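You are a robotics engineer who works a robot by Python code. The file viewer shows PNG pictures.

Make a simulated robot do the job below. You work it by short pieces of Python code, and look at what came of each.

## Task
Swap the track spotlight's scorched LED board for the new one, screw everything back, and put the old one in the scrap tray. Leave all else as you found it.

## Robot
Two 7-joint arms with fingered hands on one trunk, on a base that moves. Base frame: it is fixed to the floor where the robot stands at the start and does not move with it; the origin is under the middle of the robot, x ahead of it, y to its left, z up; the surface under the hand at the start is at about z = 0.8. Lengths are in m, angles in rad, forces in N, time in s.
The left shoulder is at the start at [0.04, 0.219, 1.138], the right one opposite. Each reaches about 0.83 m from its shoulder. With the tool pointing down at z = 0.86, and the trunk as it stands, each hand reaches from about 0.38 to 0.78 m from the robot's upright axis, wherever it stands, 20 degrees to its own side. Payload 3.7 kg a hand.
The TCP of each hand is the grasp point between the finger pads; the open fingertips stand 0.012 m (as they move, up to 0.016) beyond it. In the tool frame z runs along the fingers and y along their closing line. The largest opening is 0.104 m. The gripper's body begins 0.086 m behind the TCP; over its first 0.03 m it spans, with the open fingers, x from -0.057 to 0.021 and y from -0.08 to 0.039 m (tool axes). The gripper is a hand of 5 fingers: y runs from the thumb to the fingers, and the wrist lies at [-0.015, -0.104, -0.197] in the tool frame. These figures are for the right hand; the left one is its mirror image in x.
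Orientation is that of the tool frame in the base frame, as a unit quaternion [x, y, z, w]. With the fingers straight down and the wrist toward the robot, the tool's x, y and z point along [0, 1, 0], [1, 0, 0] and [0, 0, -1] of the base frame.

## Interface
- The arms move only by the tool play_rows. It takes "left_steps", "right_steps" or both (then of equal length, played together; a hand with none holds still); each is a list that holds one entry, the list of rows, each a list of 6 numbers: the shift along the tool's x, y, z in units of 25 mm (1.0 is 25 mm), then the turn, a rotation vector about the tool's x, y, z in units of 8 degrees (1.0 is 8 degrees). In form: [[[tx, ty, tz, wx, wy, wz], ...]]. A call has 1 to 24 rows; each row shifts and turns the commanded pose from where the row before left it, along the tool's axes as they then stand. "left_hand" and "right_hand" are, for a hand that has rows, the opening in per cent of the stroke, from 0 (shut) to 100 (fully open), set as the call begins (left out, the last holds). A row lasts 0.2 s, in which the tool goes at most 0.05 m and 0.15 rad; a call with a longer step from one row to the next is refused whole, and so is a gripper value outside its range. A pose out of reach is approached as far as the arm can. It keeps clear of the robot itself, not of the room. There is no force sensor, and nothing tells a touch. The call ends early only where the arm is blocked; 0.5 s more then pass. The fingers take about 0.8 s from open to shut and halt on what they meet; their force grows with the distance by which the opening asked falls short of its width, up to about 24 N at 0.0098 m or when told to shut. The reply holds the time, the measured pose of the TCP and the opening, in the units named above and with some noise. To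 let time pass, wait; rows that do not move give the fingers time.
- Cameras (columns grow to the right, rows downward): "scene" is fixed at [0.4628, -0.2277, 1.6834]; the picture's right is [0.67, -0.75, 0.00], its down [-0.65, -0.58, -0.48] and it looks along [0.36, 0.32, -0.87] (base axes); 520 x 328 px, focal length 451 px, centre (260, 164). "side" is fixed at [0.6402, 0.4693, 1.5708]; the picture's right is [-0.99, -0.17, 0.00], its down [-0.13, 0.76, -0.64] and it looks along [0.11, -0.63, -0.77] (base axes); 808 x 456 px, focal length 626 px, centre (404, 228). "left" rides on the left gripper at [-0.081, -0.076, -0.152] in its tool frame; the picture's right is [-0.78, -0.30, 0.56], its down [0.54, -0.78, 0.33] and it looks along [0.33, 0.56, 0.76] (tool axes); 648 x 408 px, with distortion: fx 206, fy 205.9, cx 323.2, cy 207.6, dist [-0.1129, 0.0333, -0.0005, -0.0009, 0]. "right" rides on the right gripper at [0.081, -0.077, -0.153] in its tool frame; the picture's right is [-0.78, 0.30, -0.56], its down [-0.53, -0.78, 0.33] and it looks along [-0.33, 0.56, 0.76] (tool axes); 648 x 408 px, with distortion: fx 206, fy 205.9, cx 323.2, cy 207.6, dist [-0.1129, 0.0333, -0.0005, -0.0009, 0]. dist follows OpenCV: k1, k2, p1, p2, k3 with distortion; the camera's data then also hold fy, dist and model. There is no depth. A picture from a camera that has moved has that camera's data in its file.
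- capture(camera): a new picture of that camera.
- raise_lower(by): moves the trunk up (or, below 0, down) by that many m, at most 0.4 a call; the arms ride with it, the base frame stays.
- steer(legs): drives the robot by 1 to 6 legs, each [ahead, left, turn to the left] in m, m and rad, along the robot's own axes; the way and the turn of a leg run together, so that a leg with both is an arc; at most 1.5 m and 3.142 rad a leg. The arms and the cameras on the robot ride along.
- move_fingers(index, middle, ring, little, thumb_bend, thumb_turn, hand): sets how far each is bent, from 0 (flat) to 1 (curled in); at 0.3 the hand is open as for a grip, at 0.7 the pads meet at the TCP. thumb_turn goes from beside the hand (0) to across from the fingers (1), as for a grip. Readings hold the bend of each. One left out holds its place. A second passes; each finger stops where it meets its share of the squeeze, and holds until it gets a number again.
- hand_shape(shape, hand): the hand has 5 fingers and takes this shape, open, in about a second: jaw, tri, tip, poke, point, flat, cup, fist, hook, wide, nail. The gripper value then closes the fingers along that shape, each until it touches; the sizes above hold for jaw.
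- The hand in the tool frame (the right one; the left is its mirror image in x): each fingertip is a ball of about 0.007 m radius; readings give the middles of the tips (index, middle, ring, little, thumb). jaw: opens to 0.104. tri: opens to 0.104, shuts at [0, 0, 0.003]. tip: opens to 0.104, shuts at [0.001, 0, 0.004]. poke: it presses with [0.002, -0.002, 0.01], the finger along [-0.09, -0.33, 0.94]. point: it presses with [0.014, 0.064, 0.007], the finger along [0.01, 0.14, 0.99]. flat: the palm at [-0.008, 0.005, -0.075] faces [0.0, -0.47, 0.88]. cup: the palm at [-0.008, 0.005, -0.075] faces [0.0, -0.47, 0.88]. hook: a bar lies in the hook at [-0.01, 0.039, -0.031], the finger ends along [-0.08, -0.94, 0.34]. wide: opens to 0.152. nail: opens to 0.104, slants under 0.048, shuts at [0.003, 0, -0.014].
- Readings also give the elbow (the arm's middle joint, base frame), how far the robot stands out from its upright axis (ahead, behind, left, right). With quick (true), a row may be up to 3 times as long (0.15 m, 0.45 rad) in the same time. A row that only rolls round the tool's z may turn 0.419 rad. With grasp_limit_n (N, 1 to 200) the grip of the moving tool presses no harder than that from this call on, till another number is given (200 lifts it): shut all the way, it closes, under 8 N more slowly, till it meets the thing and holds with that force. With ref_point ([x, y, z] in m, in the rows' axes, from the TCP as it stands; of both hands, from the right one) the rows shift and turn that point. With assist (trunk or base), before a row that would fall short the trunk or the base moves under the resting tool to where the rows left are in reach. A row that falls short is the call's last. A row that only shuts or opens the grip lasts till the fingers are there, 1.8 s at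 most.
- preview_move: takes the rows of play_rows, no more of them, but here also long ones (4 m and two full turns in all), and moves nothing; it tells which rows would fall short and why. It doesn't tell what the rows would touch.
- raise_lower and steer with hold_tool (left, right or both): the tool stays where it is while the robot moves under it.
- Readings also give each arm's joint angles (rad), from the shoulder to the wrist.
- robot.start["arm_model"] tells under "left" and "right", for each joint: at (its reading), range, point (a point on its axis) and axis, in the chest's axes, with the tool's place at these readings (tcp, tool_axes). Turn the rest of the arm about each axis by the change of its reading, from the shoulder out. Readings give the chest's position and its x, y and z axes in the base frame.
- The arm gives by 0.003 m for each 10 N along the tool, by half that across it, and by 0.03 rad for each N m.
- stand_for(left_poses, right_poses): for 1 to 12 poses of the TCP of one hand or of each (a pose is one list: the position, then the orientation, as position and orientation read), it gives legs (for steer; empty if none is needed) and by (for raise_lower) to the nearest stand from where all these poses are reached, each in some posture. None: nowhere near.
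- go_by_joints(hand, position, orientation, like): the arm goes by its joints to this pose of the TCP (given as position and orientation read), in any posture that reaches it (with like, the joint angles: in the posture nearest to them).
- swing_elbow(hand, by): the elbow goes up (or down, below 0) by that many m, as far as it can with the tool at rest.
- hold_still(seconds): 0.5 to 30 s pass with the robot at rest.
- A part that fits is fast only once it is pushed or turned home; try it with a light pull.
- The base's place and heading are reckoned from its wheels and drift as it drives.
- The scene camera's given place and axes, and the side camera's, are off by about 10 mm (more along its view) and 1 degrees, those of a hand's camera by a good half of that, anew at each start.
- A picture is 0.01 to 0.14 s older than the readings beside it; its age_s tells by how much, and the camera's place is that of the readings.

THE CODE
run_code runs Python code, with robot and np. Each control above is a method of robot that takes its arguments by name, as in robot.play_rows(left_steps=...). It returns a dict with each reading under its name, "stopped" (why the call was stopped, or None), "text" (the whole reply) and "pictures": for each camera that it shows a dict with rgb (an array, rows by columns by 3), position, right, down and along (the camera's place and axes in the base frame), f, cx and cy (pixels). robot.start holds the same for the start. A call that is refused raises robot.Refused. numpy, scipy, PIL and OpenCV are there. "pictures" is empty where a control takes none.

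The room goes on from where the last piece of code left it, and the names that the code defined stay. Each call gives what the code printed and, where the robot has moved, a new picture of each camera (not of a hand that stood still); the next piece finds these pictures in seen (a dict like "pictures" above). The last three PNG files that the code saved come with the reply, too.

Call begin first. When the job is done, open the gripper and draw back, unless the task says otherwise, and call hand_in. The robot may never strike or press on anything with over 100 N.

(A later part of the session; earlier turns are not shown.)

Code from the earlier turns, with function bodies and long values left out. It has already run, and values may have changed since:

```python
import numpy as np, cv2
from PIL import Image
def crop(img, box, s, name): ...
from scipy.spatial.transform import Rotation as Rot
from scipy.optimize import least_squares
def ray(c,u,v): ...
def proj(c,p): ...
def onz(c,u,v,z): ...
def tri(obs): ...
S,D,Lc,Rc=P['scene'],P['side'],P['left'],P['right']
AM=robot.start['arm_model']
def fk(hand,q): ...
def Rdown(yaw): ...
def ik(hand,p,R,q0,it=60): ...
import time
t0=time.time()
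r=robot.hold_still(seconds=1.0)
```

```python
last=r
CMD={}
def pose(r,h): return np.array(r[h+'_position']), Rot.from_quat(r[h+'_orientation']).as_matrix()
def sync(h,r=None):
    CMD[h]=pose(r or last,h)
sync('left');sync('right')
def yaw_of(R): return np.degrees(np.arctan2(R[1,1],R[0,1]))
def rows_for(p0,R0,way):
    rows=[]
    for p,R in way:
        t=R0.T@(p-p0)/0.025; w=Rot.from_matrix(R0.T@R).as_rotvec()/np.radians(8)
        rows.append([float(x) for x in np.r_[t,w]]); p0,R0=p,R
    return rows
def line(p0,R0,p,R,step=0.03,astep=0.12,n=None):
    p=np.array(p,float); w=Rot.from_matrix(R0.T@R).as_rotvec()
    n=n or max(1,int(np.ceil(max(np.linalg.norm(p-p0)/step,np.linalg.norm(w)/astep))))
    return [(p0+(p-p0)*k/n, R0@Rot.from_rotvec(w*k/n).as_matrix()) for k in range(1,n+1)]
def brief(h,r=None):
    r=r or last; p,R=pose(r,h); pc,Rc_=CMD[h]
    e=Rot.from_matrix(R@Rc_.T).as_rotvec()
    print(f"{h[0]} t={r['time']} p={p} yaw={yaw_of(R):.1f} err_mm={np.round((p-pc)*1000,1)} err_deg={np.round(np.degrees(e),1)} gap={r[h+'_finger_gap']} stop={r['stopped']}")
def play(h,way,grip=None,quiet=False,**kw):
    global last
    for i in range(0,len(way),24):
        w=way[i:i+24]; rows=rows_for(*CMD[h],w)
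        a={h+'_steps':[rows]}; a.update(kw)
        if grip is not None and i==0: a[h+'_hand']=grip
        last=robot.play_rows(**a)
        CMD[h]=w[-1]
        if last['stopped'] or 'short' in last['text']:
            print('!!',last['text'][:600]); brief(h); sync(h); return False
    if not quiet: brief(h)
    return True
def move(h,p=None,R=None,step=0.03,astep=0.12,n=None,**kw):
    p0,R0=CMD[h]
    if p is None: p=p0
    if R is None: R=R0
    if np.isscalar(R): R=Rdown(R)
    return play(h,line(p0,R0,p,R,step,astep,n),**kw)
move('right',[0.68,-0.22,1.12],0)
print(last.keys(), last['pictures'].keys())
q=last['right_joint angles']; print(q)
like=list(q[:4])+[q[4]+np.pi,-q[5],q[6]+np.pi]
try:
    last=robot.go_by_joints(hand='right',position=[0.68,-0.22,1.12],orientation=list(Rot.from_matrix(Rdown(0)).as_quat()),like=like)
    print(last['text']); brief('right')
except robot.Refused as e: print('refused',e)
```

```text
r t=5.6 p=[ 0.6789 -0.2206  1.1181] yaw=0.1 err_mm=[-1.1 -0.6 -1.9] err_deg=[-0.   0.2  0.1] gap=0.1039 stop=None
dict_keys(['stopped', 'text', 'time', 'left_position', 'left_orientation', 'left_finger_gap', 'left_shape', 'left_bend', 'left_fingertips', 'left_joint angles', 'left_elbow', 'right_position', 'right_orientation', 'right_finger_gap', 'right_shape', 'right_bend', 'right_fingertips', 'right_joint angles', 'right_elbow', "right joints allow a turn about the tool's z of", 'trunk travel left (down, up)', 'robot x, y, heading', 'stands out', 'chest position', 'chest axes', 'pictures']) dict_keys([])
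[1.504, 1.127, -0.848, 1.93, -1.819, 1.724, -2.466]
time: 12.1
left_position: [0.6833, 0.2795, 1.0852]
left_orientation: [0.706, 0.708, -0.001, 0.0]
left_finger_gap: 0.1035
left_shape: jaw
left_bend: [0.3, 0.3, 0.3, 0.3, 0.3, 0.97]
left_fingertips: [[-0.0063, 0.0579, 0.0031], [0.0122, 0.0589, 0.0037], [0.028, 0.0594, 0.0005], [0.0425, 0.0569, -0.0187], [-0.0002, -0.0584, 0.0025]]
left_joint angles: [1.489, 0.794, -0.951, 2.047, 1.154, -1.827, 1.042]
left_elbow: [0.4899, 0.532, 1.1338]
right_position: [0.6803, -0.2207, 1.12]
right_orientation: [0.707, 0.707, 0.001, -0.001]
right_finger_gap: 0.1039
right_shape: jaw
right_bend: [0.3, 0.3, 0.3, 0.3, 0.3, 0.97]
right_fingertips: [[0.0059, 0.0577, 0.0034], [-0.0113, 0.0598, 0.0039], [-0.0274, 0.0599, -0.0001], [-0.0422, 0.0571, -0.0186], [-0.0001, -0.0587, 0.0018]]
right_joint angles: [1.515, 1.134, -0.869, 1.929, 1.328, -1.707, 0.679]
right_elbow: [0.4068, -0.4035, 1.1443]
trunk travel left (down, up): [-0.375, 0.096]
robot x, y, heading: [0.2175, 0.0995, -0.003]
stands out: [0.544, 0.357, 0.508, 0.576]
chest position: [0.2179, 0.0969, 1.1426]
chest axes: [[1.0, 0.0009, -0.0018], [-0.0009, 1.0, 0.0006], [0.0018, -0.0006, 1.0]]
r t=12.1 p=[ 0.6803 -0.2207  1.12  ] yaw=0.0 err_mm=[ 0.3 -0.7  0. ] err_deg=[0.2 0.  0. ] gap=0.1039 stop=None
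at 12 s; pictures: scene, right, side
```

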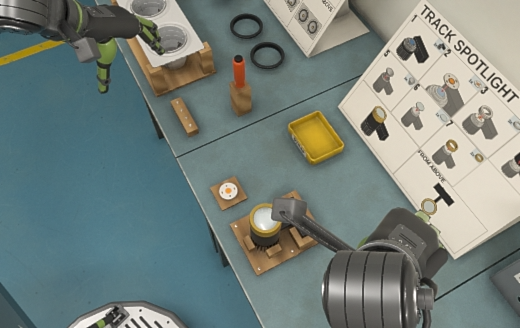

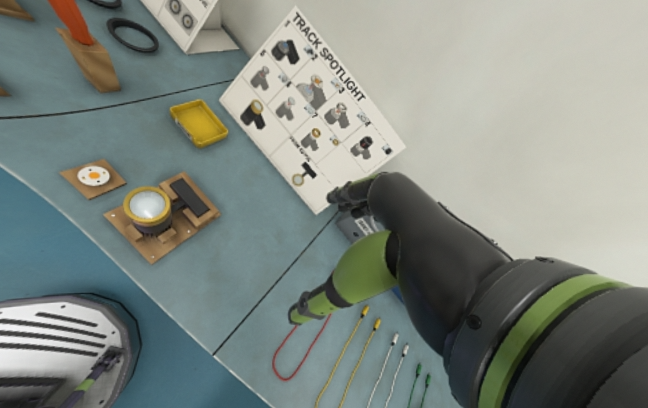

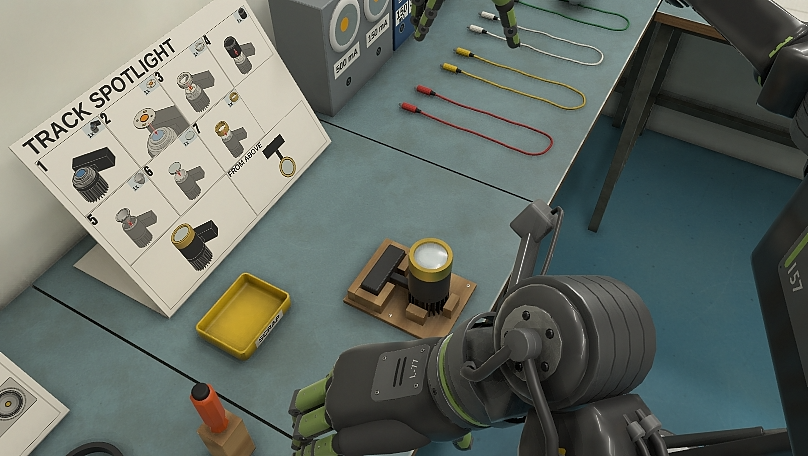

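```python
move('left',[0.60,0.46,1.10],0)
def snap(cam,n=3):
    out=[robot.capture(camera=cam)['pictures'][cam] for _ in range(n)]
    c=dict(out[-1]); c['rgb']=np.mean([o['rgb'] for o in out],0).round().astype(np.uint8)
    for k in ['position','right','down','along']: c[k]=np.mean([o[k] for o in out],0)
    return c
print(robot.capture(camera='right')['text'])
calR=[]
move('right',[0.70,-0.02,1.02],0)
move('right',[0.70,-0.02,0.97],0)
print(robot.preview_move(right_steps=[[[0,0,0,0,0,2]]*8])['text'])
print(robot.preview_move(right_steps=[[[0,0,0,0,0,-2]]*14])['text'])
for yaw in [0,-45,45,90,135]:
    if not move('right',None,yaw): break
    last=robot.hold_still(seconds=0.6); brief('right'); print(last['right_joint angles'],last['right_elbow'],last['chest position'])
    calR.append(snap('right'))
def sheet(imgs,name,cols=2,s=1):
    ims=[cv2.resize(i,None,fx=s,fy=s,interpolation=cv2.INTER_CUBIC) for i in imgs]
    H=max(i.shape[0] for i in ims);W=max(i.shape[1] for i in ims)
    ims=[np.pad(i,((0,H-i.shape[0]),(0,W-i.shape[1]),(0,0))) for i in ims]
    while len(ims)%cols: ims.append(np.zeros_like(ims[0]))
    Image.fromarray(np.vstack([np.hstack(ims[i:i+cols]) for i in range(0,len(ims),cols)])).save(name)
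sheet([c['rgb'] for c in calR],'a.png')
```

```text
l t=14.5 p=[0.5992 0.4596 1.0993] yaw=0.2 err_mm=[-0.8 -0.4 -0.7] err_deg=[-0.1  0.1  0.2] gap=0.1037 stop=None
taken
r t=17.3 p=[ 0.7012 -0.0192  1.0199] yaw=0.0 err_mm=[ 1.2  0.8 -0.1] err_deg=[0. 0. 0.] gap=0.1039 stop=None
r t=18.2 p=[ 0.7001 -0.0196  0.9719] yaw=0.0 err_mm=[0.1 0.4 1.9] err_deg=[0. 0. 0.] gap=0.1039 stop=None
every row is in reach
right fingertips at the last pose, as now bent (base frame): [[0.669, -0.069, 0.967], [0.655, -0.06, 0.966], [0.641, -0.05, 0.97], [0.631, -0.038, 0.989], [0.736, 0.026, 0.968]]
every row is in reach
right fingertips at the last pose, as now bent (base frame): [[0.662, -0.065, 0.967], [0.65, -0.053, 0.966], [0.637, -0.042, 0.97], [0.629, -0.029, 0.989], [0.742, 0.021, 0.968]]
r t=18.5 p=[ 0.6994 -0.0196  0.971 ] yaw=0.0 err_mm=[-0.6  0.4  1. ] err_deg=[0. 0. 0.] gap=0.1039 stop=None
r t=19.1 p=[ 0.6995 -0.0197  0.971 ] yaw=0.0 err_mm=[-0.5  0.3  1. ] err_deg=[0. 0. 0.] gap=0.1039 stop=None
[1.311, 0.668, -1.161, 2.059, 0.871, -1.679, 1.201] [0.5083, -0.3038, 1.0803] [0.2171, 0.0984, 1.1395]
r t=21.0 p=[ 0.6997 -0.0194  0.9705] yaw=-44.8 err_mm=[-0.3  0.6  0.5] err_deg=[0.1 0.  0.2] gap=0.1039 stop=None
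r t=21.6 p=[ 0.7005 -0.0204  0.9708] yaw=-44.8 err_mm=[ 0.5 -0.4  0.8] err_deg=[-0.   0.   0.2] gap=0.1039 stop=None
[1.585, 0.459, -1.491, 1.871, 1.045, -1.998, 2.051] [0.548, -0.2415, 1.144] [0.2185, 0.0992, 1.1384]
r t=24.8 p=[ 0.7007 -0.0199  0.9701] yaw=44.7 err_mm=[0.7 0.1 0.1] err_deg=[ 0.1  0.2 -0.3] gap=0.1039 stop=None
r t=25.4 p=[ 0.701  -0.0197  0.9701] yaw=44.8 err_mm=[1.  0.3 0.1] err_deg=[-0.1  0.  -0.2] gap=0.1039 stop=None
[1.602, 0.867, -1.511, 1.927, 1.422, -1.023, 0.33] [0.4749, -0.3482, 1.1465] [0.2163, 0.0986, 1.1388]
r t=27.2 p=[ 0.7002 -0.0195  0.9698] yaw=90.0 err_mm=[ 0.2  0.5 -0.2] err_deg=[-0.  -0.1  0. ] gap=0.1039 stop=None
r t=27.8 p=[ 0.6992 -0.0203  0.9705] yaw=89.8 err_mm=[-0.8 -0.3  0.5] err_deg=[-0.2  0.  -0.2] gap=0.1039 stop=None
[1.508, 0.752, -1.386, 1.583, 1.969, -1.241, -0.789] [0.5004, -0.3212, 1.128] [0.2167, 0.0993, 1.1396]
r t=29.6 p=[ 0.7007 -0.0204  0.9688] yaw=135.0 err_mm=[ 0.7 -0.4 -1.2] err_deg=[-0.1 -0.1  0. ] gap=0.1039 stop=None
r t=30.2 p=[ 0.7008 -0.0206  0.9688] yaw=134.9 err_mm=[ 0.8 -0.6 -1.2] err_deg=[-0.2 -0.2 -0.1] gap=0.1039 stop=None
[1.522, 0.489, -1.374, 1.187, 2.115, -1.744, -1.56] [0.5463, -0.2542, 1.1312] [0.2172, 0.0991, 1.1378]
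at 30 s; pictures: scene, right, left, side, a.png
```

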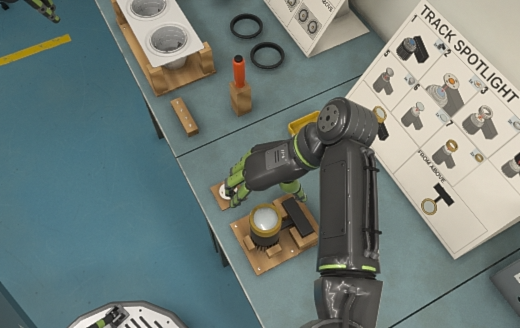

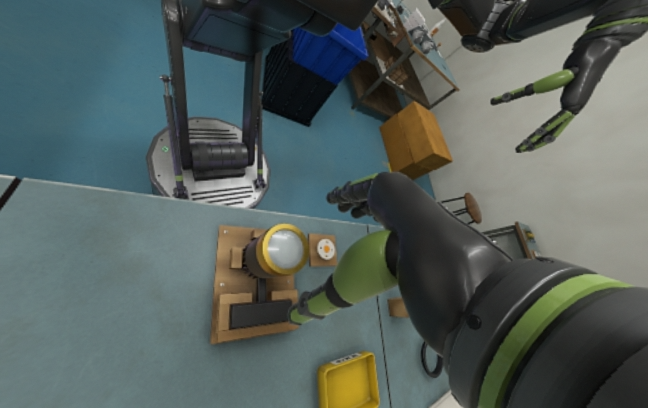

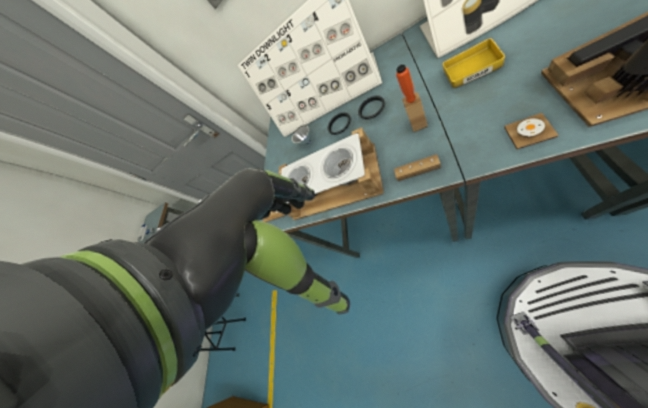

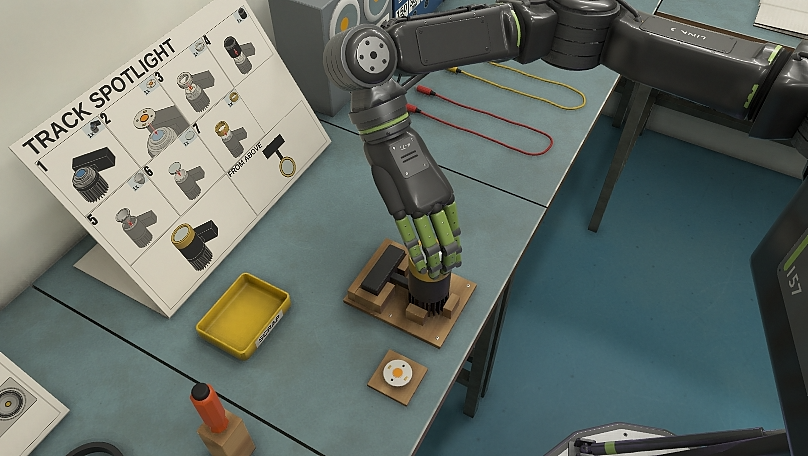

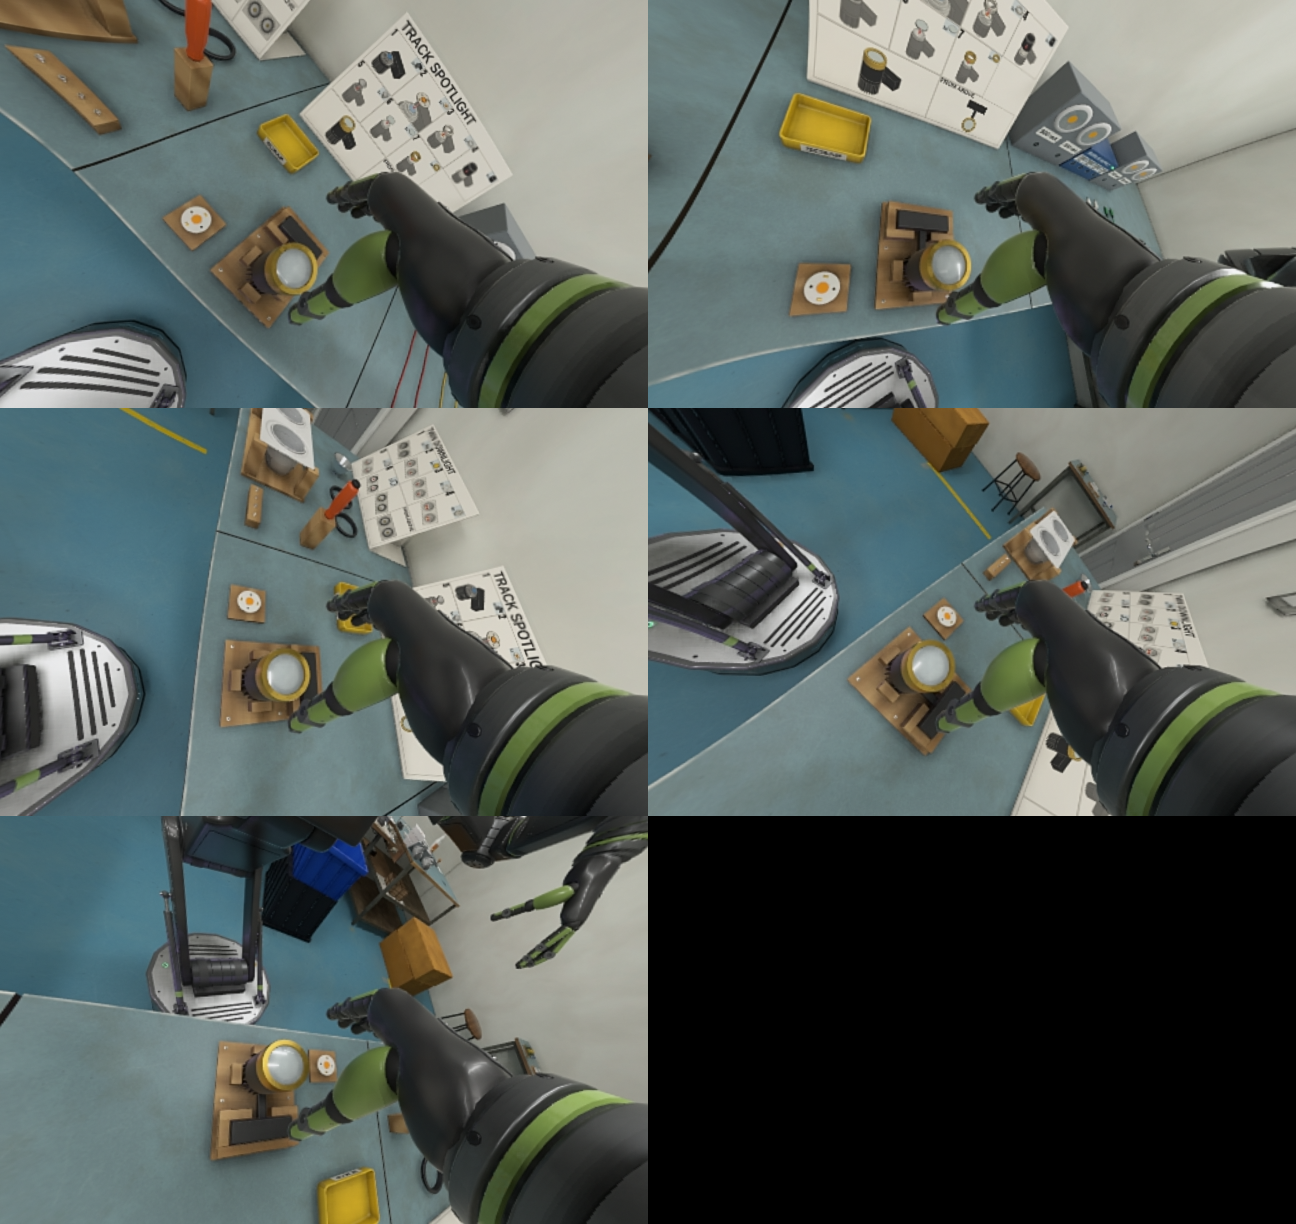

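```python
def Rt(yaw,rx=0,ry=0):
    return Rot.from_rotvec(np.radians([rx,ry,0])).as_matrix()@Rdown(yaw)
def look(h,p,R,store):
    global last
    ok=move(h,p,R,quiet=True)
    last=robot.hold_still(seconds=0.6); brief(h)
    store.append(snap(h))
move('right',[0.70,-0.02,1.0],60)
look('right',[0.72,-0.10,0.97],Rt(20,0,0),calR)
look('right',[0.72,-0.05,0.98],Rt(0,-25,0),calR)
look('right',[0.72,-0.02,0.98],Rt(10,30,0),calR)
look('right',[0.74,-0.02,0.98],Rt(10,0,-30),calR)
look('right',[0.74,0.0,0.98],Rt(45,0,20),calR)
look('right',[0.76,0.05,0.96],Rt(20,0,0),calR)
shR=[]
look('right',[0.90,-0.16,1.05],Rt(-30,0,-35),shR)
sheet([c['rgb'] for c in calR[5:]],'a.png')
```

```text
r t=32.7 p=[ 0.7001 -0.0199  1.    ] yaw=59.9 err_mm=[0.1 0.1 0. ] err_deg=[ 0.3  0.1 -0.1] gap=0.1039 stop=None
r t=35.0 p=[ 0.72   -0.0997  0.9709] yaw=20.0 err_mm=[0.  0.3 0.9] err_deg=[-0.1 -0.2 -0. ] gap=0.1039 stop=None
r t=37.0 p=[ 0.7185 -0.0508  0.9803] yaw=-0.1 err_mm=[-1.5 -0.8  0.3] err_deg=[ 0.   0.1 -0.1] gap=0.1039 stop=None
r t=39.8 p=[ 0.7194 -0.0214  0.9797] yaw=8.9 err_mm=[-0.6 -1.4 -0.3] err_deg=[ 0.  -0.1  0.2] gap=0.1039 stop=None
r t=42.1 p=[ 0.7406 -0.0205  0.9798] yaw=11.6 err_mm=[ 0.6 -0.5 -0.2] err_deg=[-0.   0.2  0.1] gap=0.1039 stop=None
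r t=44.9 p=[ 0.7404 -0.0005  0.9805] yaw=46.6 err_mm=[ 0.4 -0.5  0.5] err_deg=[-0.2  0.1 -0.1] gap=0.1039 stop=None
r t=46.9 p=[0.7592 0.0484 0.96  ] yaw=19.8 err_mm=[-0.8 -1.6  0. ] err_deg=[ 0.   0.3 -0.2] gap=0.1039 stop=None
r t=49.9 p=[ 0.9008 -0.1609  1.05  ] yaw=-35.4 err_mm=[ 0.8 -0.9  0. ] err_deg=[-0.2  0.  -0.3] gap=0.1039 stop=None
at 50 s; pictures: scene, right, side, a.png
```

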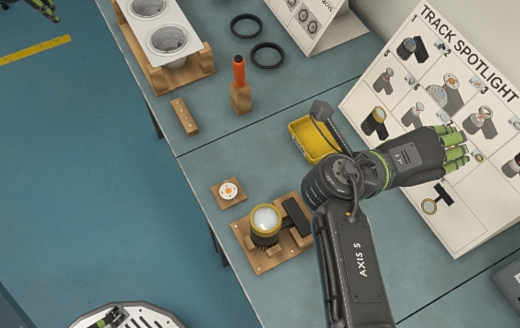

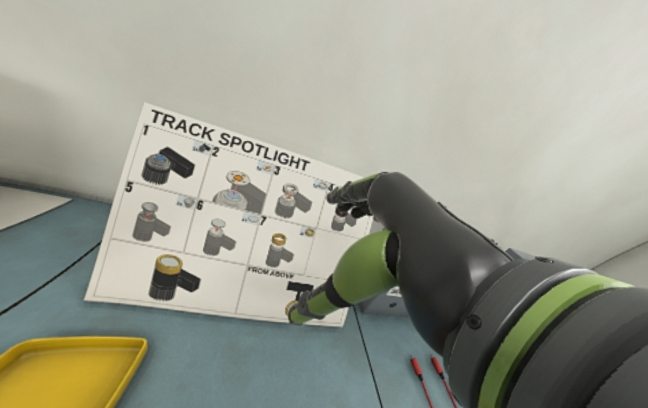

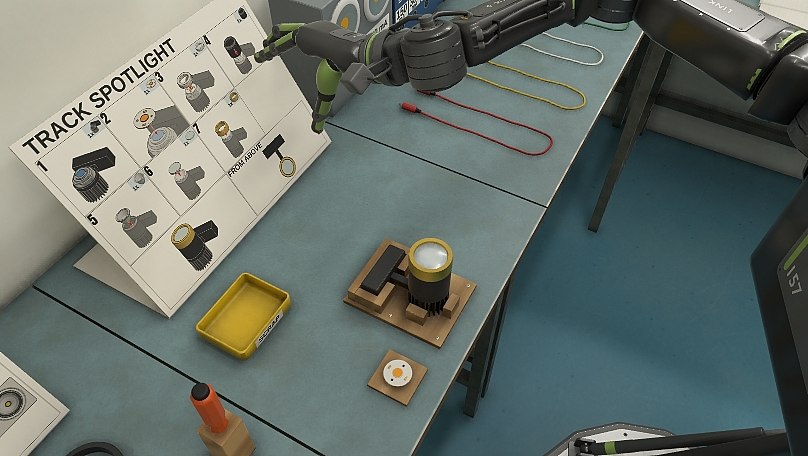

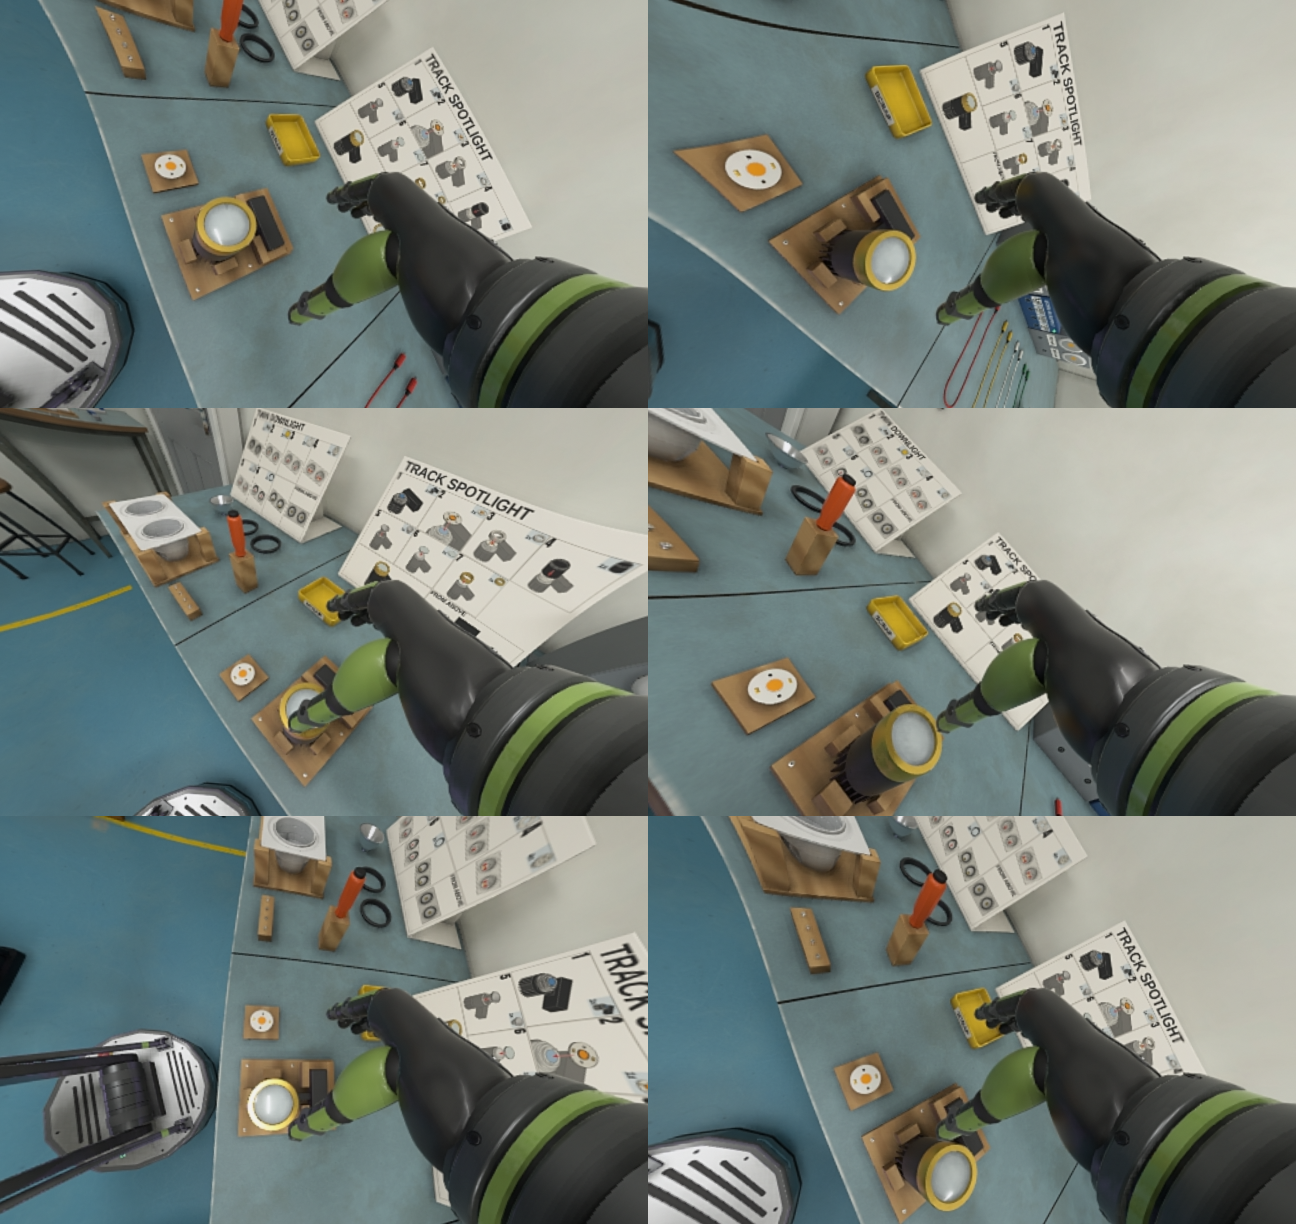

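```python
move('right',[0.66,-0.26,1.05],0)
calL=[]
move('left',[0.68,0.12,1.08],0)
look('left',[0.70,0.10,0.98],Rt(0),calL)
look('left',[0.70,0.08,0.98],Rt(-45),calL)
look('left',[0.70,0.08,0.98],Rt(-90),calL)
look('left',[0.72,0.10,0.98],Rt(-30,25,0),calL)
look('left',[0.74,0.10,0.98],Rt(-20,0,-25),calL)
look('left',[0.72,0.08,0.98],Rt(-10,-20,0),calL)
look('left',[0.70,0.10,0.98],Rt(35),calL)
look('left',[0.70,0.15,0.93],Rt(-20,0,0),calL)
move('left',[0.68,0.14,1.06],0)
move('left',[0.58,0.44,1.10],0)
Sc=snap('scene',8); Dc=snap('side',8)
sheet([c['rgb'] for c in calL],'a.png')
```

```text
r t=52.8 p=[ 0.6585 -0.2602  1.0486] yaw=0.2 err_mm=[-1.5 -0.2 -1.4] err_deg=[0.1 0.1 0.2] gap=0.1039 stop=None
l t=56.4 p=[0.6776 0.1194 1.0807] yaw=0.2 err_mm=[-2.4 -0.6  0.7] err_deg=[-0.1  0.2  0.2] gap=0.1037 stop=None
l t=58.4 p=[0.6993 0.0994 0.9806] yaw=0.2 err_mm=[-0.7 -0.6  0.6] err_deg=[0.  0.2 0.2] gap=0.1037 stop=None
l t=60.7 p=[0.7001 0.0796 0.9816] yaw=-45.2 err_mm=[ 0.1 -0.4  1.6] err_deg=[-0.1 -0.1 -0.2] gap=0.1037 stop=None
l t=63.1 p=[0.6994 0.079  0.98  ] yaw=-90.2 err_mm=[-0.6 -1.   0. ] err_deg=[ 0.1  0.2 -0.2] gap=0.1037 stop=None
l t=66.1 p=[0.719  0.0993 0.98  ] yaw=-27.7 err_mm=[-1.  -0.7  0. ] err_deg=[ 0.1 -0.  -0.1] gap=0.1037 stop=None
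l t=68.3 p=[0.7384 0.0987 0.9795] yaw=-22.1 err_mm=[-1.6 -1.3 -0.5] err_deg=[ 0.1  0.4 -0.2] gap=0.1037 stop=None
l t=70.4 p=[0.7184 0.0806 0.9814] yaw=-9.6 err_mm=[-1.6  0.6  1.4] err_deg=[-0.1  0.1 -0.2] gap=0.1037 stop=None
l t=73.1 p=[0.6981 0.0996 0.9803] yaw=34.9 err_mm=[-1.9 -0.4  0.3] err_deg=[-0.2 -0.  -0.1] gap=0.1037 stop=None
l t=75.7 p=[0.6989 0.1491 0.9305] yaw=-20.3 err_mm=[-1.1 -0.9  0.5] err_deg=[ 0.1  0.1 -0.3] gap=0.1037 stop=None
l t=77.2 p=[0.6783 0.1389 1.0599] yaw=0.0 err_mm=[-1.7 -1.1 -0.1] err_deg=[-0.1 -0.1 -0. ] gap=0.1037 stop=None
l t=80.0 p=[0.5769 0.4403 1.0996] yaw=-0.2 err_mm=[-3.1  0.3 -0.4] err_deg=[-0.2  0.  -0.2] gap=0.1037 stop=None
at 80 s; pictures: scene, right, left, side, a.png
```

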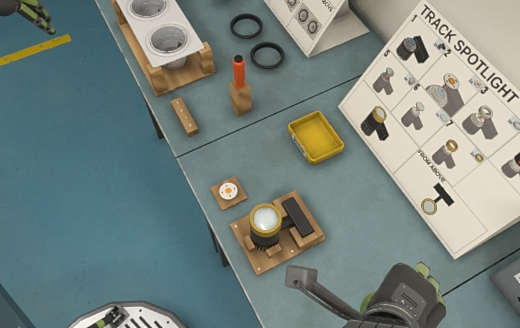

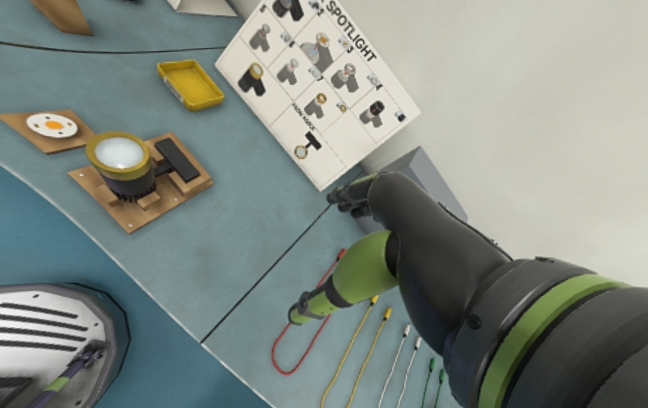

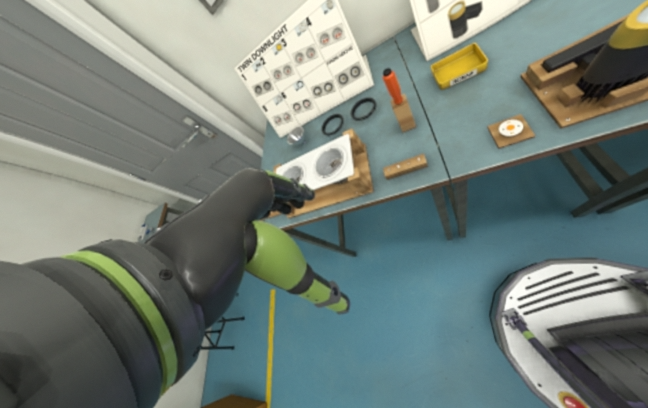

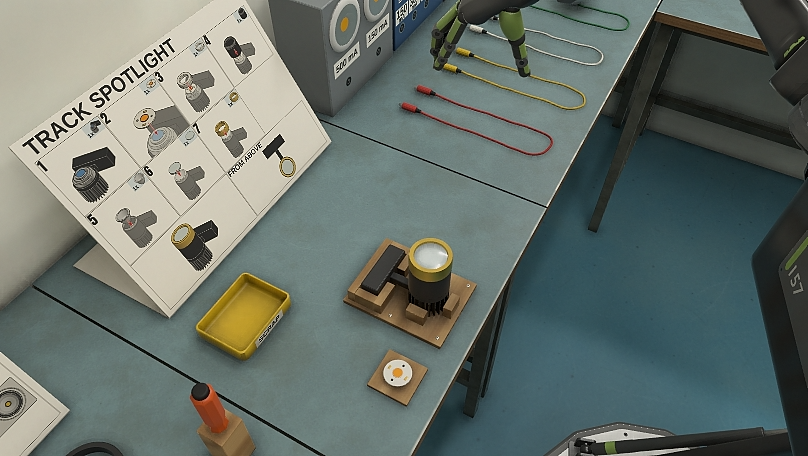

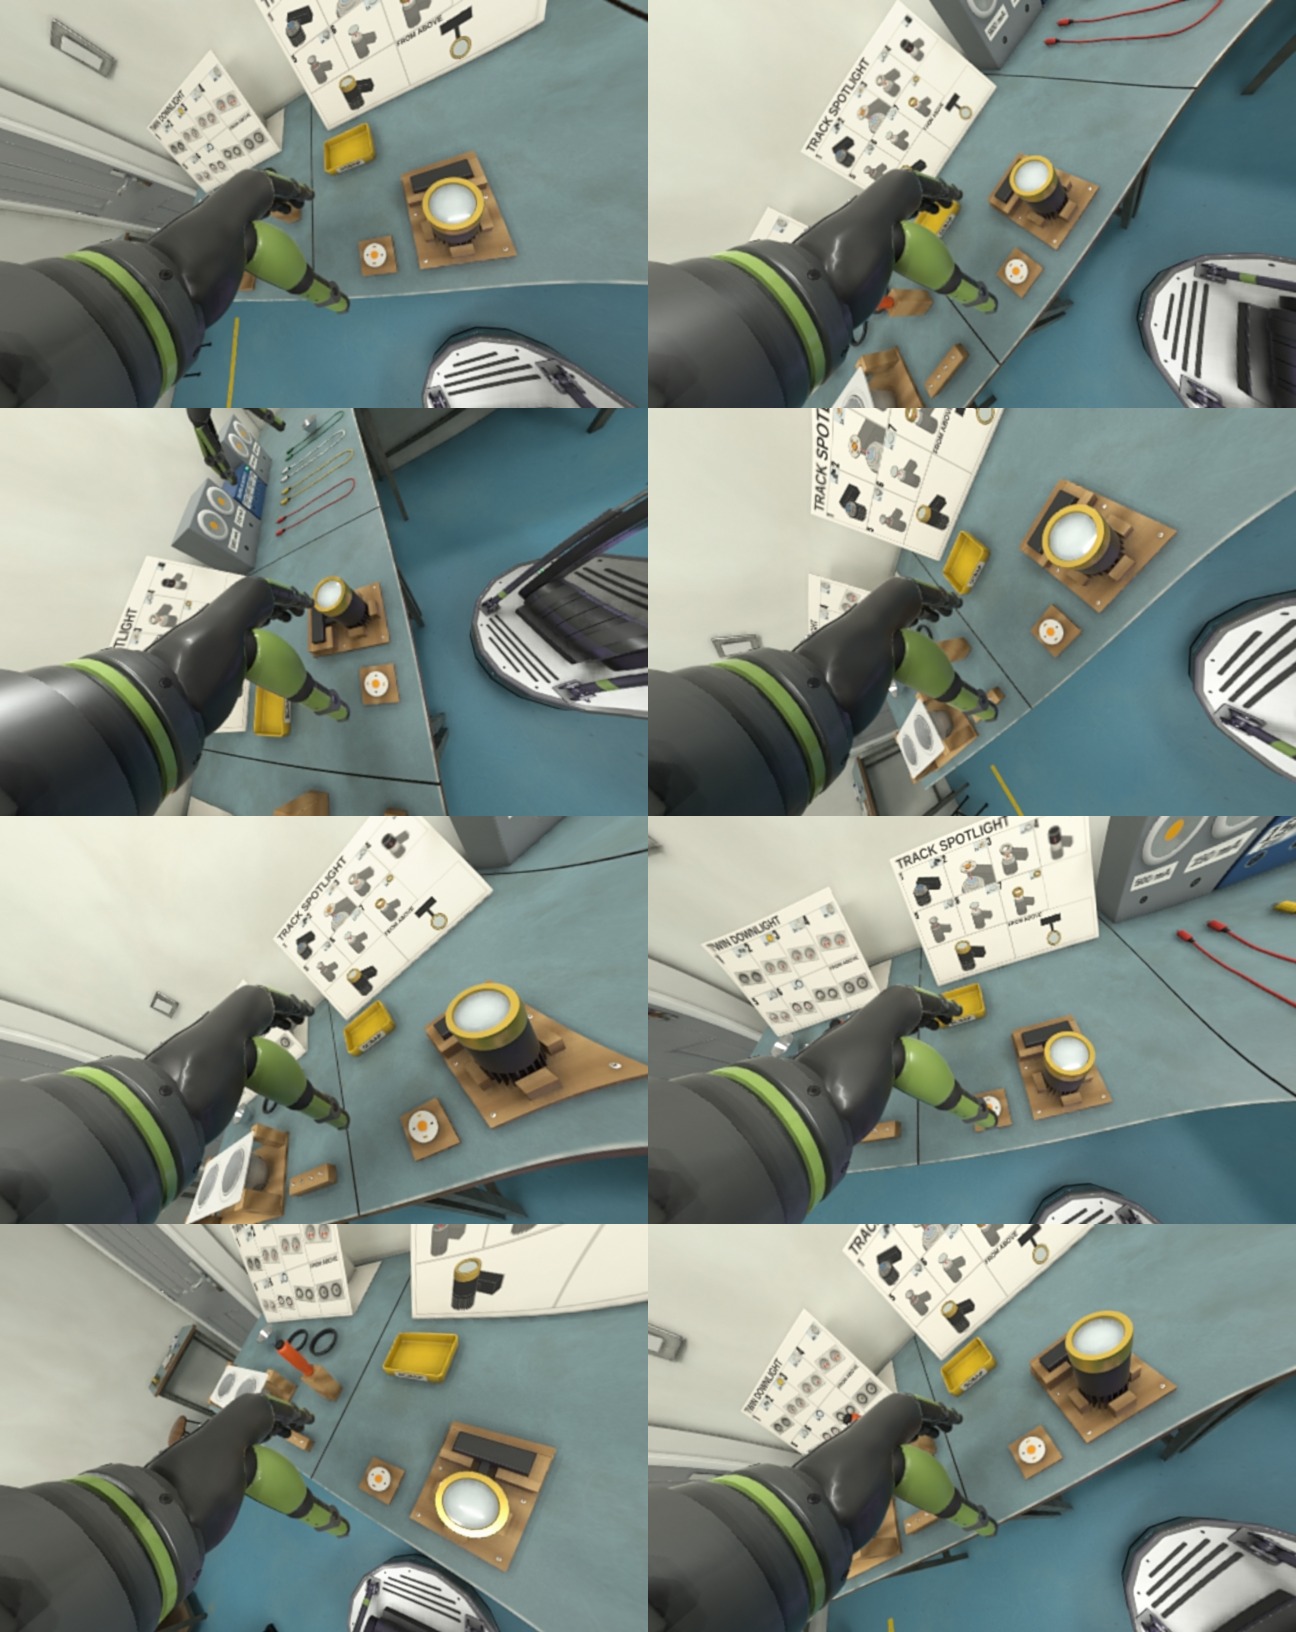

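```python
CAL={k:np.zeros(6) for k in ['right','left','scene','side']}
def fix(c,name,x=None):
    x=CAL[name] if x is None else x
    M=np.array([c['right'],c['down'],c['along']]).T
    u,_,vt=np.linalg.svd(M); M=u@vt
    M2=M@Rot.from_rotvec(x[3:6]).as_matrix()
    d=dict(c); d['position']=np.array(c['position'])+M@x[:3]; d['right'],d['down'],d['along']=M2.T
    return d
views=[('right',c) for c in calR]+[('left',c) for c in calL]+[('scene',Sc),('side',Dc)]
def patch(c,p,e1,e2,half,res):
    g=np.arange(-half,half+1e-9,res); A,B=np.meshgrid(g,g)
    pts=p+A.reshape(-1,1)*e1+B.reshape(-1,1)*e2
    uv=proj(c,pts).astype(np.float32).reshape(len(g),len(g),2)
    return cv2.remap(c['rgb'],uv[...,0],uv[...,1],cv2.INTER_CUBIC)
ex=np.array([0,-1.,0]); ey=np.array([-1.,0,0])
def orange(c,p,rad=14):
    u,v=proj(c,p)[0]; im=c['rgb'].astype(float)
    H,W=im.shape[:2]; yy,xx=np.mgrid[:H,:W]
    m=((xx-u)**2+(yy-v)**2<rad**2)&(im[...,0]>190)&(im[...,0]-im[...,2]>125)&(im[...,0]-im[...,1]>35)
    n,lab,st,cen=cv2.connectedComponentsWithStats(m.astype(np.uint8))
    if n<2: return None
    k=1+np.argmax(st[1:,4]); mm=cv2.dilate((lab==k).astype(np.uint8),np.ones((3,3)))>0
    w=np.clip(im[...,0]-im[...,2]-40,0,None)*mm
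    return (w*xx).sum()/w.sum(),(w*yy).sum()/w.sum(),st[k,4]
pn=np.array([0.72,0.10,0.815])
od=[orange(c,pn,18) for n,c in views]
for (n,c),o in zip(views,od): print(n,o and np.round(o,1),proj(c,pn)[0].round(1))
sheet([patch(c,np.array([0.72,0.02,0.808]),ex,ey,0.14,0.001) for n,c in views],'a.png',cols=6)
```

```text
right [196.1 218.9  37. ] [198.9 211.7]
right [174.2 287.3  73. ] [170.2 280.6]
right [249.3 192.7  30. ] [253.8 190.5]
right [298.9 207.6  16. ] [303.9 209. ]
right [326.3 248.5  14. ] [329.8 253.1]
right [170.3 165.5  44. ] [175.2 161.3]
right [107.8 168.9 160. ] [113.2 158. ]
right [242.3 265.1  28. ] [246.2 260.2]
right [126.2 276.7 125. ] [130.7 269.8]
right [261.4 204.   26. ] [268.1 200.9]
right [217.5 262.5  56. ] [222.8 255.6]
left [373.9 254.4  27. ] [376.5 254.3]
left [367.5 270.6  32. ] [366.4 275.6]
left [375.4 275.2  35. ] [376.6 285. ]
left [402.  223.3  39. ] [403.5 225.8]
left [422.  309.5  52. ] [424.3 311.8]
left [341.5 289.9   5. ] [340.4 292.6]
left [377.9 254.3  29. ] [382.6 252.5]
left [382.9 225.   44. ] [383.2 225.1]
scene [227.8 190.3  14. ] [225.9 193.1]
side [397.2 372.2  52. ] [391.8 376.2]
at 80 s; pictures: a.png
```

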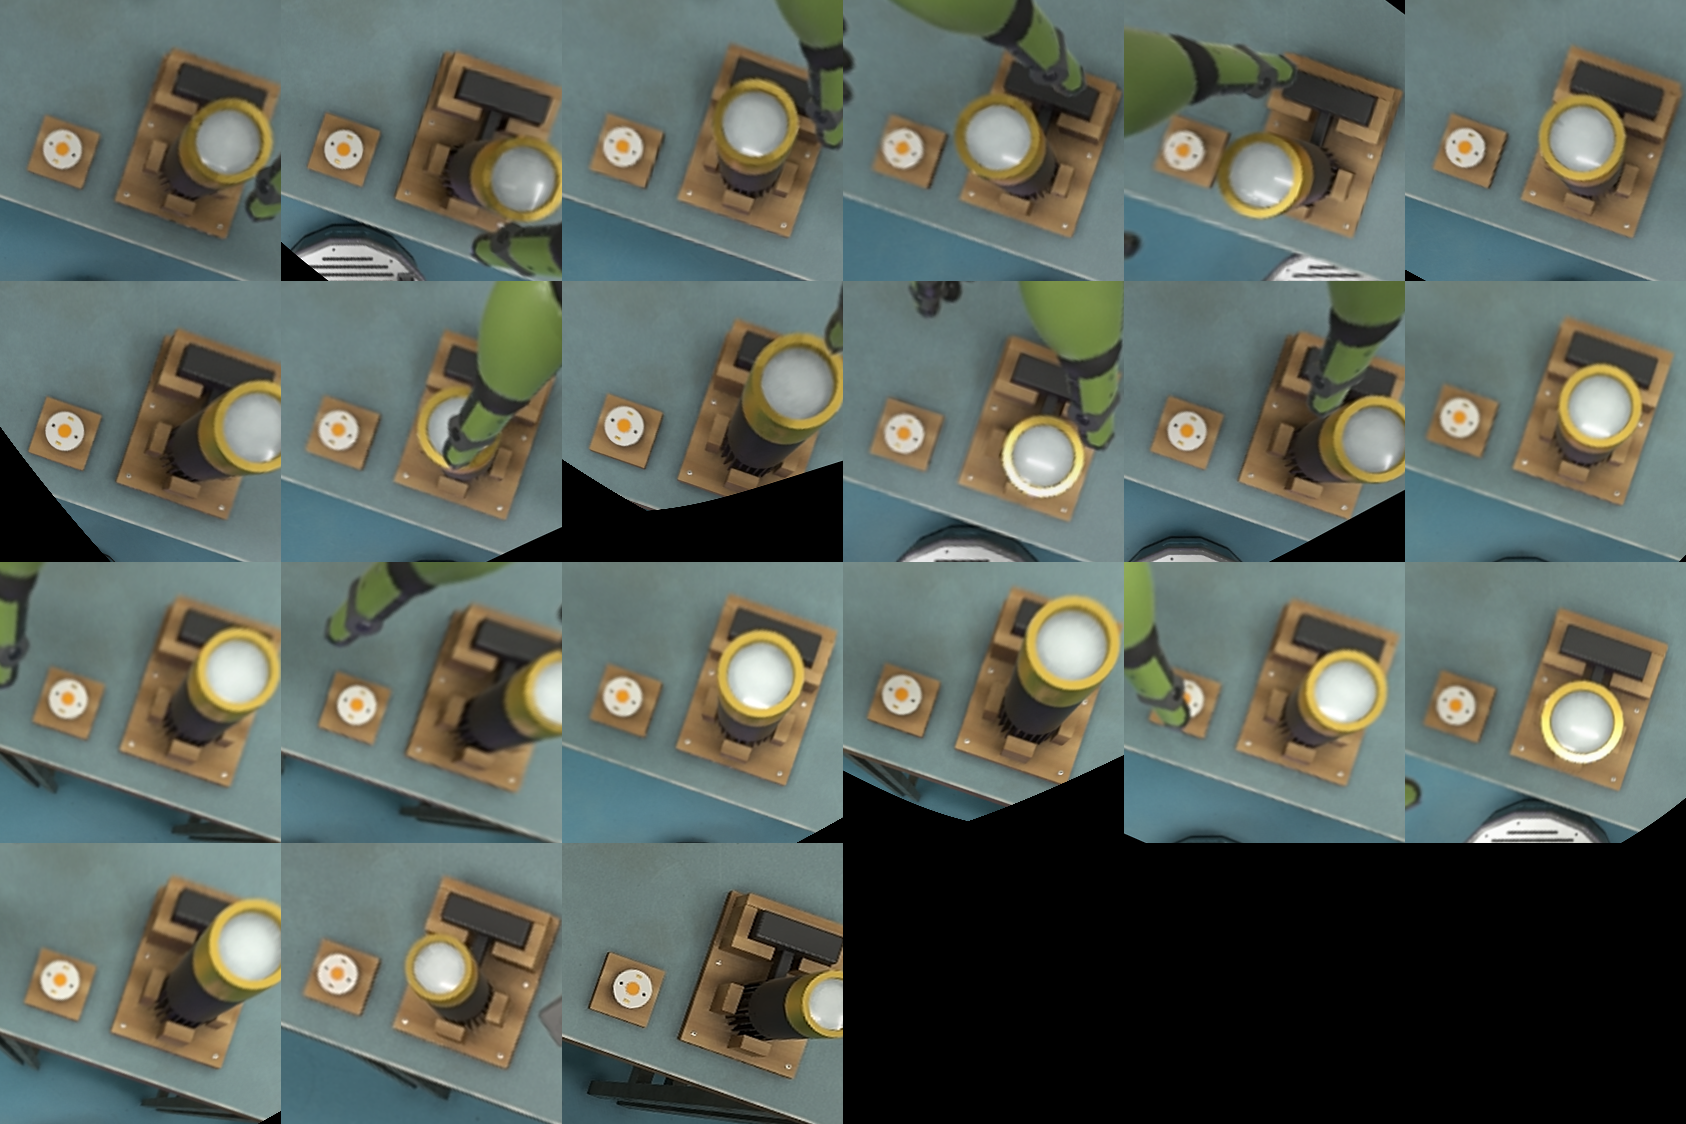

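```python
iD=len(views)-1; iS=len(views)-2
TL,_=tri([(Dc,9,147),(Sc,423,0)]); BL=onz(Dc,170,318,0.8); BR=onz(Dc,331,142,0.8)
se1=(BR-BL)/np.linalg.norm(BR-BL); se2=(BL-TL); se2-=se1*(se2@se1); se2/=np.linalg.norm(se2); sn=np.cross(se1,se2)
def onpl(c,u,v,p0,n):
    o,d=ray(c,u,v); return o+d*((p0-o)@n)/(d@n)
LM=[]  # name, refview, uv, p, e1,e2, half
def addH(name,iv,u,v,z,half): LM.append(dict(name=name,iv=iv,uv=(u,v),p=onz(views[iv][1],u,v,z),e1=ex,e2=ey,half=half))
addH('new',iD,397.2,372.2,0.815,0.020)
addH('s1',iD,320+705/6-.5,210+768/6-.5,0.808,0.014)
addH('s2',iD,320+890/6-.5,210+455/6-.5,0.808,0.014)
addH('s3',iD,320+422/6-.5,210+632/6-.5,0.808,0.008)
addH('jr',iD,546,207,0.8,0.02)
addH('jl',iS,177,157,0.8,0.02)
addH('ring1',iS,246,26,0.805,0.04)
addH('ring2',iS,267,55,0.805,0.04)
addH('plug',iD,417,99,0.805,0.04)
addH('lens',iD,430.5,254.5,0.91,0.028)
for k,(u,v) in enumerate([(92,172),(150,125),(195,90),(137,228),(186,180),(231,138),(193,243),(280,160),(50,130)]):
    LM.append(dict(name='sh%d'%k,iv=iD,uv=(u,v),p=onpl(Dc,u,v,BL,sn),e1=se1,e2=se2,half=0.03))
def gray(a): return cv2.GaussianBlur(a.astype(np.float32),(0,0),1.0)
def match(search,thr):
    obs=[]
    fv=[fix(c,n) for n,c in views]
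    for j,L in enumerate(LM):
        res=L['half']/20
        ref=fv[L['iv']]; nrm=np.cross(L['e1'],L['e2']); pr=onpl(ref,*L['uv'],L['p'],nrm)
        T=gray(patch(ref,pr,L['e1'],L['e2'],L['half'],res))
        ns=int(round(search/res))
        for i,c in enumerate(fv):
            if i==L['iv']: obs.append((i,j,*L['uv'])); continue
            d=L['p']-c['position']; 
            if d@c['along']<0.4*np.linalg.norm(d): continue
            u,v=proj(c,L['p'])[0]; H,W=c['rgb'].shape[:2]
            if not(15<u<W-15 and 15<v<H-15): continue
            I=gray(patch(c,L['p'],L['e1'],L['e2'],L['half']+ns*res,res))
            M=cv2.matchTemplate(I,T,cv2.TM_CCOEFF_NORMED); _,mx,_,(a,b)=cv2.minMaxLoc(M)
            if mx<thr or a in(0,M.shape[1]-1) or b in(0,M.shape[0]-1): continue
            da=0.5*(M[b,a-1]-M[b,a+1])/(M[b,a-1]-2*M[b,a]+M[b,a+1]); db=0.5*(M[b-1,a]-M[b+1,a])/(M[b-1,a]-2*M[b,a]+M[b+1,a])
            q=L['p']+(a+da-ns)*res*L['e1']+(b+db-ns)*res*L['e2']
            obs.append((i,j,*proj(c,q)[0]))
    return obs
names=['right','left','scene','side']
def BA(obs):
    O=np.array(obs); I=O[:,0].astype(int); J=O[:,1].astype(int)
    x0=np.r_[np.concatenate([CAL[n] for n in names]),np.concatenate([L['p'] for L in LM])]
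    def f(x):
        pts=x[24:].reshape(-1,3); r=np.zeros((len(O),2))
        for i,(n,c) in enumerate(views):
            m=I==i
            if m.any(): k=names.index(n); r[m]=proj(fix(c,n,x[6*k:6*k+6]),pts[J[m]])-O[m,2:]
        pri=x[:24]/np.tile([.012,.012,.012,.02,.02,.02],4)*0.3
        return np.r_[r.ravel(),pri,(x[24:]-x0[24:])*1.0]
    s=least_squares(f,x0,loss='soft_l1',f_scale=0.4,x_scale=0.01)
    for k,n in enumerate(names): CAL[n]=s.x[6*k:6*k+6]
    for L,p in zip(LM,s.x[24:].reshape(-1,3)): L['p']=p
    r=np.linalg.norm(f(s.x)[:2*len(O)].reshape(-1,2),axis=1)
    print(len(O),'obs; median',np.median(r).round(2),'90%',np.percentile(r,90).round(2))
    return r,I,J
for srch,thr in [(0.025,0.8),(0.01,0.8),(0.005,0.8)]:
    obs=match(srch,thr); r_,I_,J_=BA(obs)
for n in names: print(n,CAL[n][:3]*1000,np.degrees(CAL[n][3:]))
for j,L in enumerate(LM): print(L['name'],L['p'],(J_==j).sum(),np.median(r_[J_==j]).round(2))
print([np.median(r_[I_==i]).round(2) for i in range(len(views))])
```

```text
189 obs; median 0.47 90% 0.97
195 obs; median 0.5 90% 0.95
195 obs; median 0.5 90% 0.95
right [ 2.9596 -2.7315 -2.4455] [-0.2104 -0.1772 -0.2299]
left [  2.0503   1.0974 -15.3807] [-0.2782  0.5189  0.2634]
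scene [-2.2133  2.5653  5.674 ] [-0.608  -0.514  -0.8843]
side [ 1.0371  1.1375 -1.7068] [-0.1543  0.0356 -0.5912]
new [0.71   0.0975 0.8168] 20 0.66
s1 [0.6659 0.0318 0.8074] 6 0.48
s2 [ 0.6342 -0.0616  0.8091] 16 0.7
s3 [0.7366 0.0086 0.8101] 6 0.47
jr [ 0.5244 -0.2477  0.7997] 4 0.21
jl [0.6954 0.2438 0.8015] 12 0.76
ring1 [1.0935 0.4121 0.7927] 1 0.0
ring2 [1.0462 0.2931 0.8079] 5 0.28
plug [ 0.7782 -0.4758  0.8071] 5 0.22
lens [ 0.6882 -0.0282  0.9146] 13 0.81
sh0 [ 1.1313 -0.0203  0.994 ] 16 0.54
sh1 [ 1.0977 -0.1197  0.9935] 13 0.41
sh2 [ 1.0677 -0.2056  0.9919] 10 0.48
sh3 [ 1.0879 -0.0008  0.9134] 13 0.4
sh4 [ 1.0571 -0.0966  0.9154] 13 0.49
sh5 [ 1.0247 -0.1939  0.9152] 9 0.37
sh6 [ 1.0384 -0.0347  0.8502] 13 0.52
sh7 [ 0.9686 -0.23    0.8441] 8 0.34
sh8 [ 1.1659 -0.0269  1.054 ] 12 0.67
[np.float64(0.48), np.float64(0.51), np.float64(0.8), np.float64(0.24), np.float64(0.4), np.float64(0.61), np.float64(0.49), np.float64(0.34), np.float64(0.97), np.float64(0.8), np.float64(0.26), np.float64(0.79), np.float64(0.43), np.float64(0.41), np.float64(0.69), np.float64(0.75), np.float64(0.67), np.float64(0.73), np.float64(0.18), np.float64(0.1), np.float64(0.17)]
at 80 s; pictures: none, as the robot has not moved
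```

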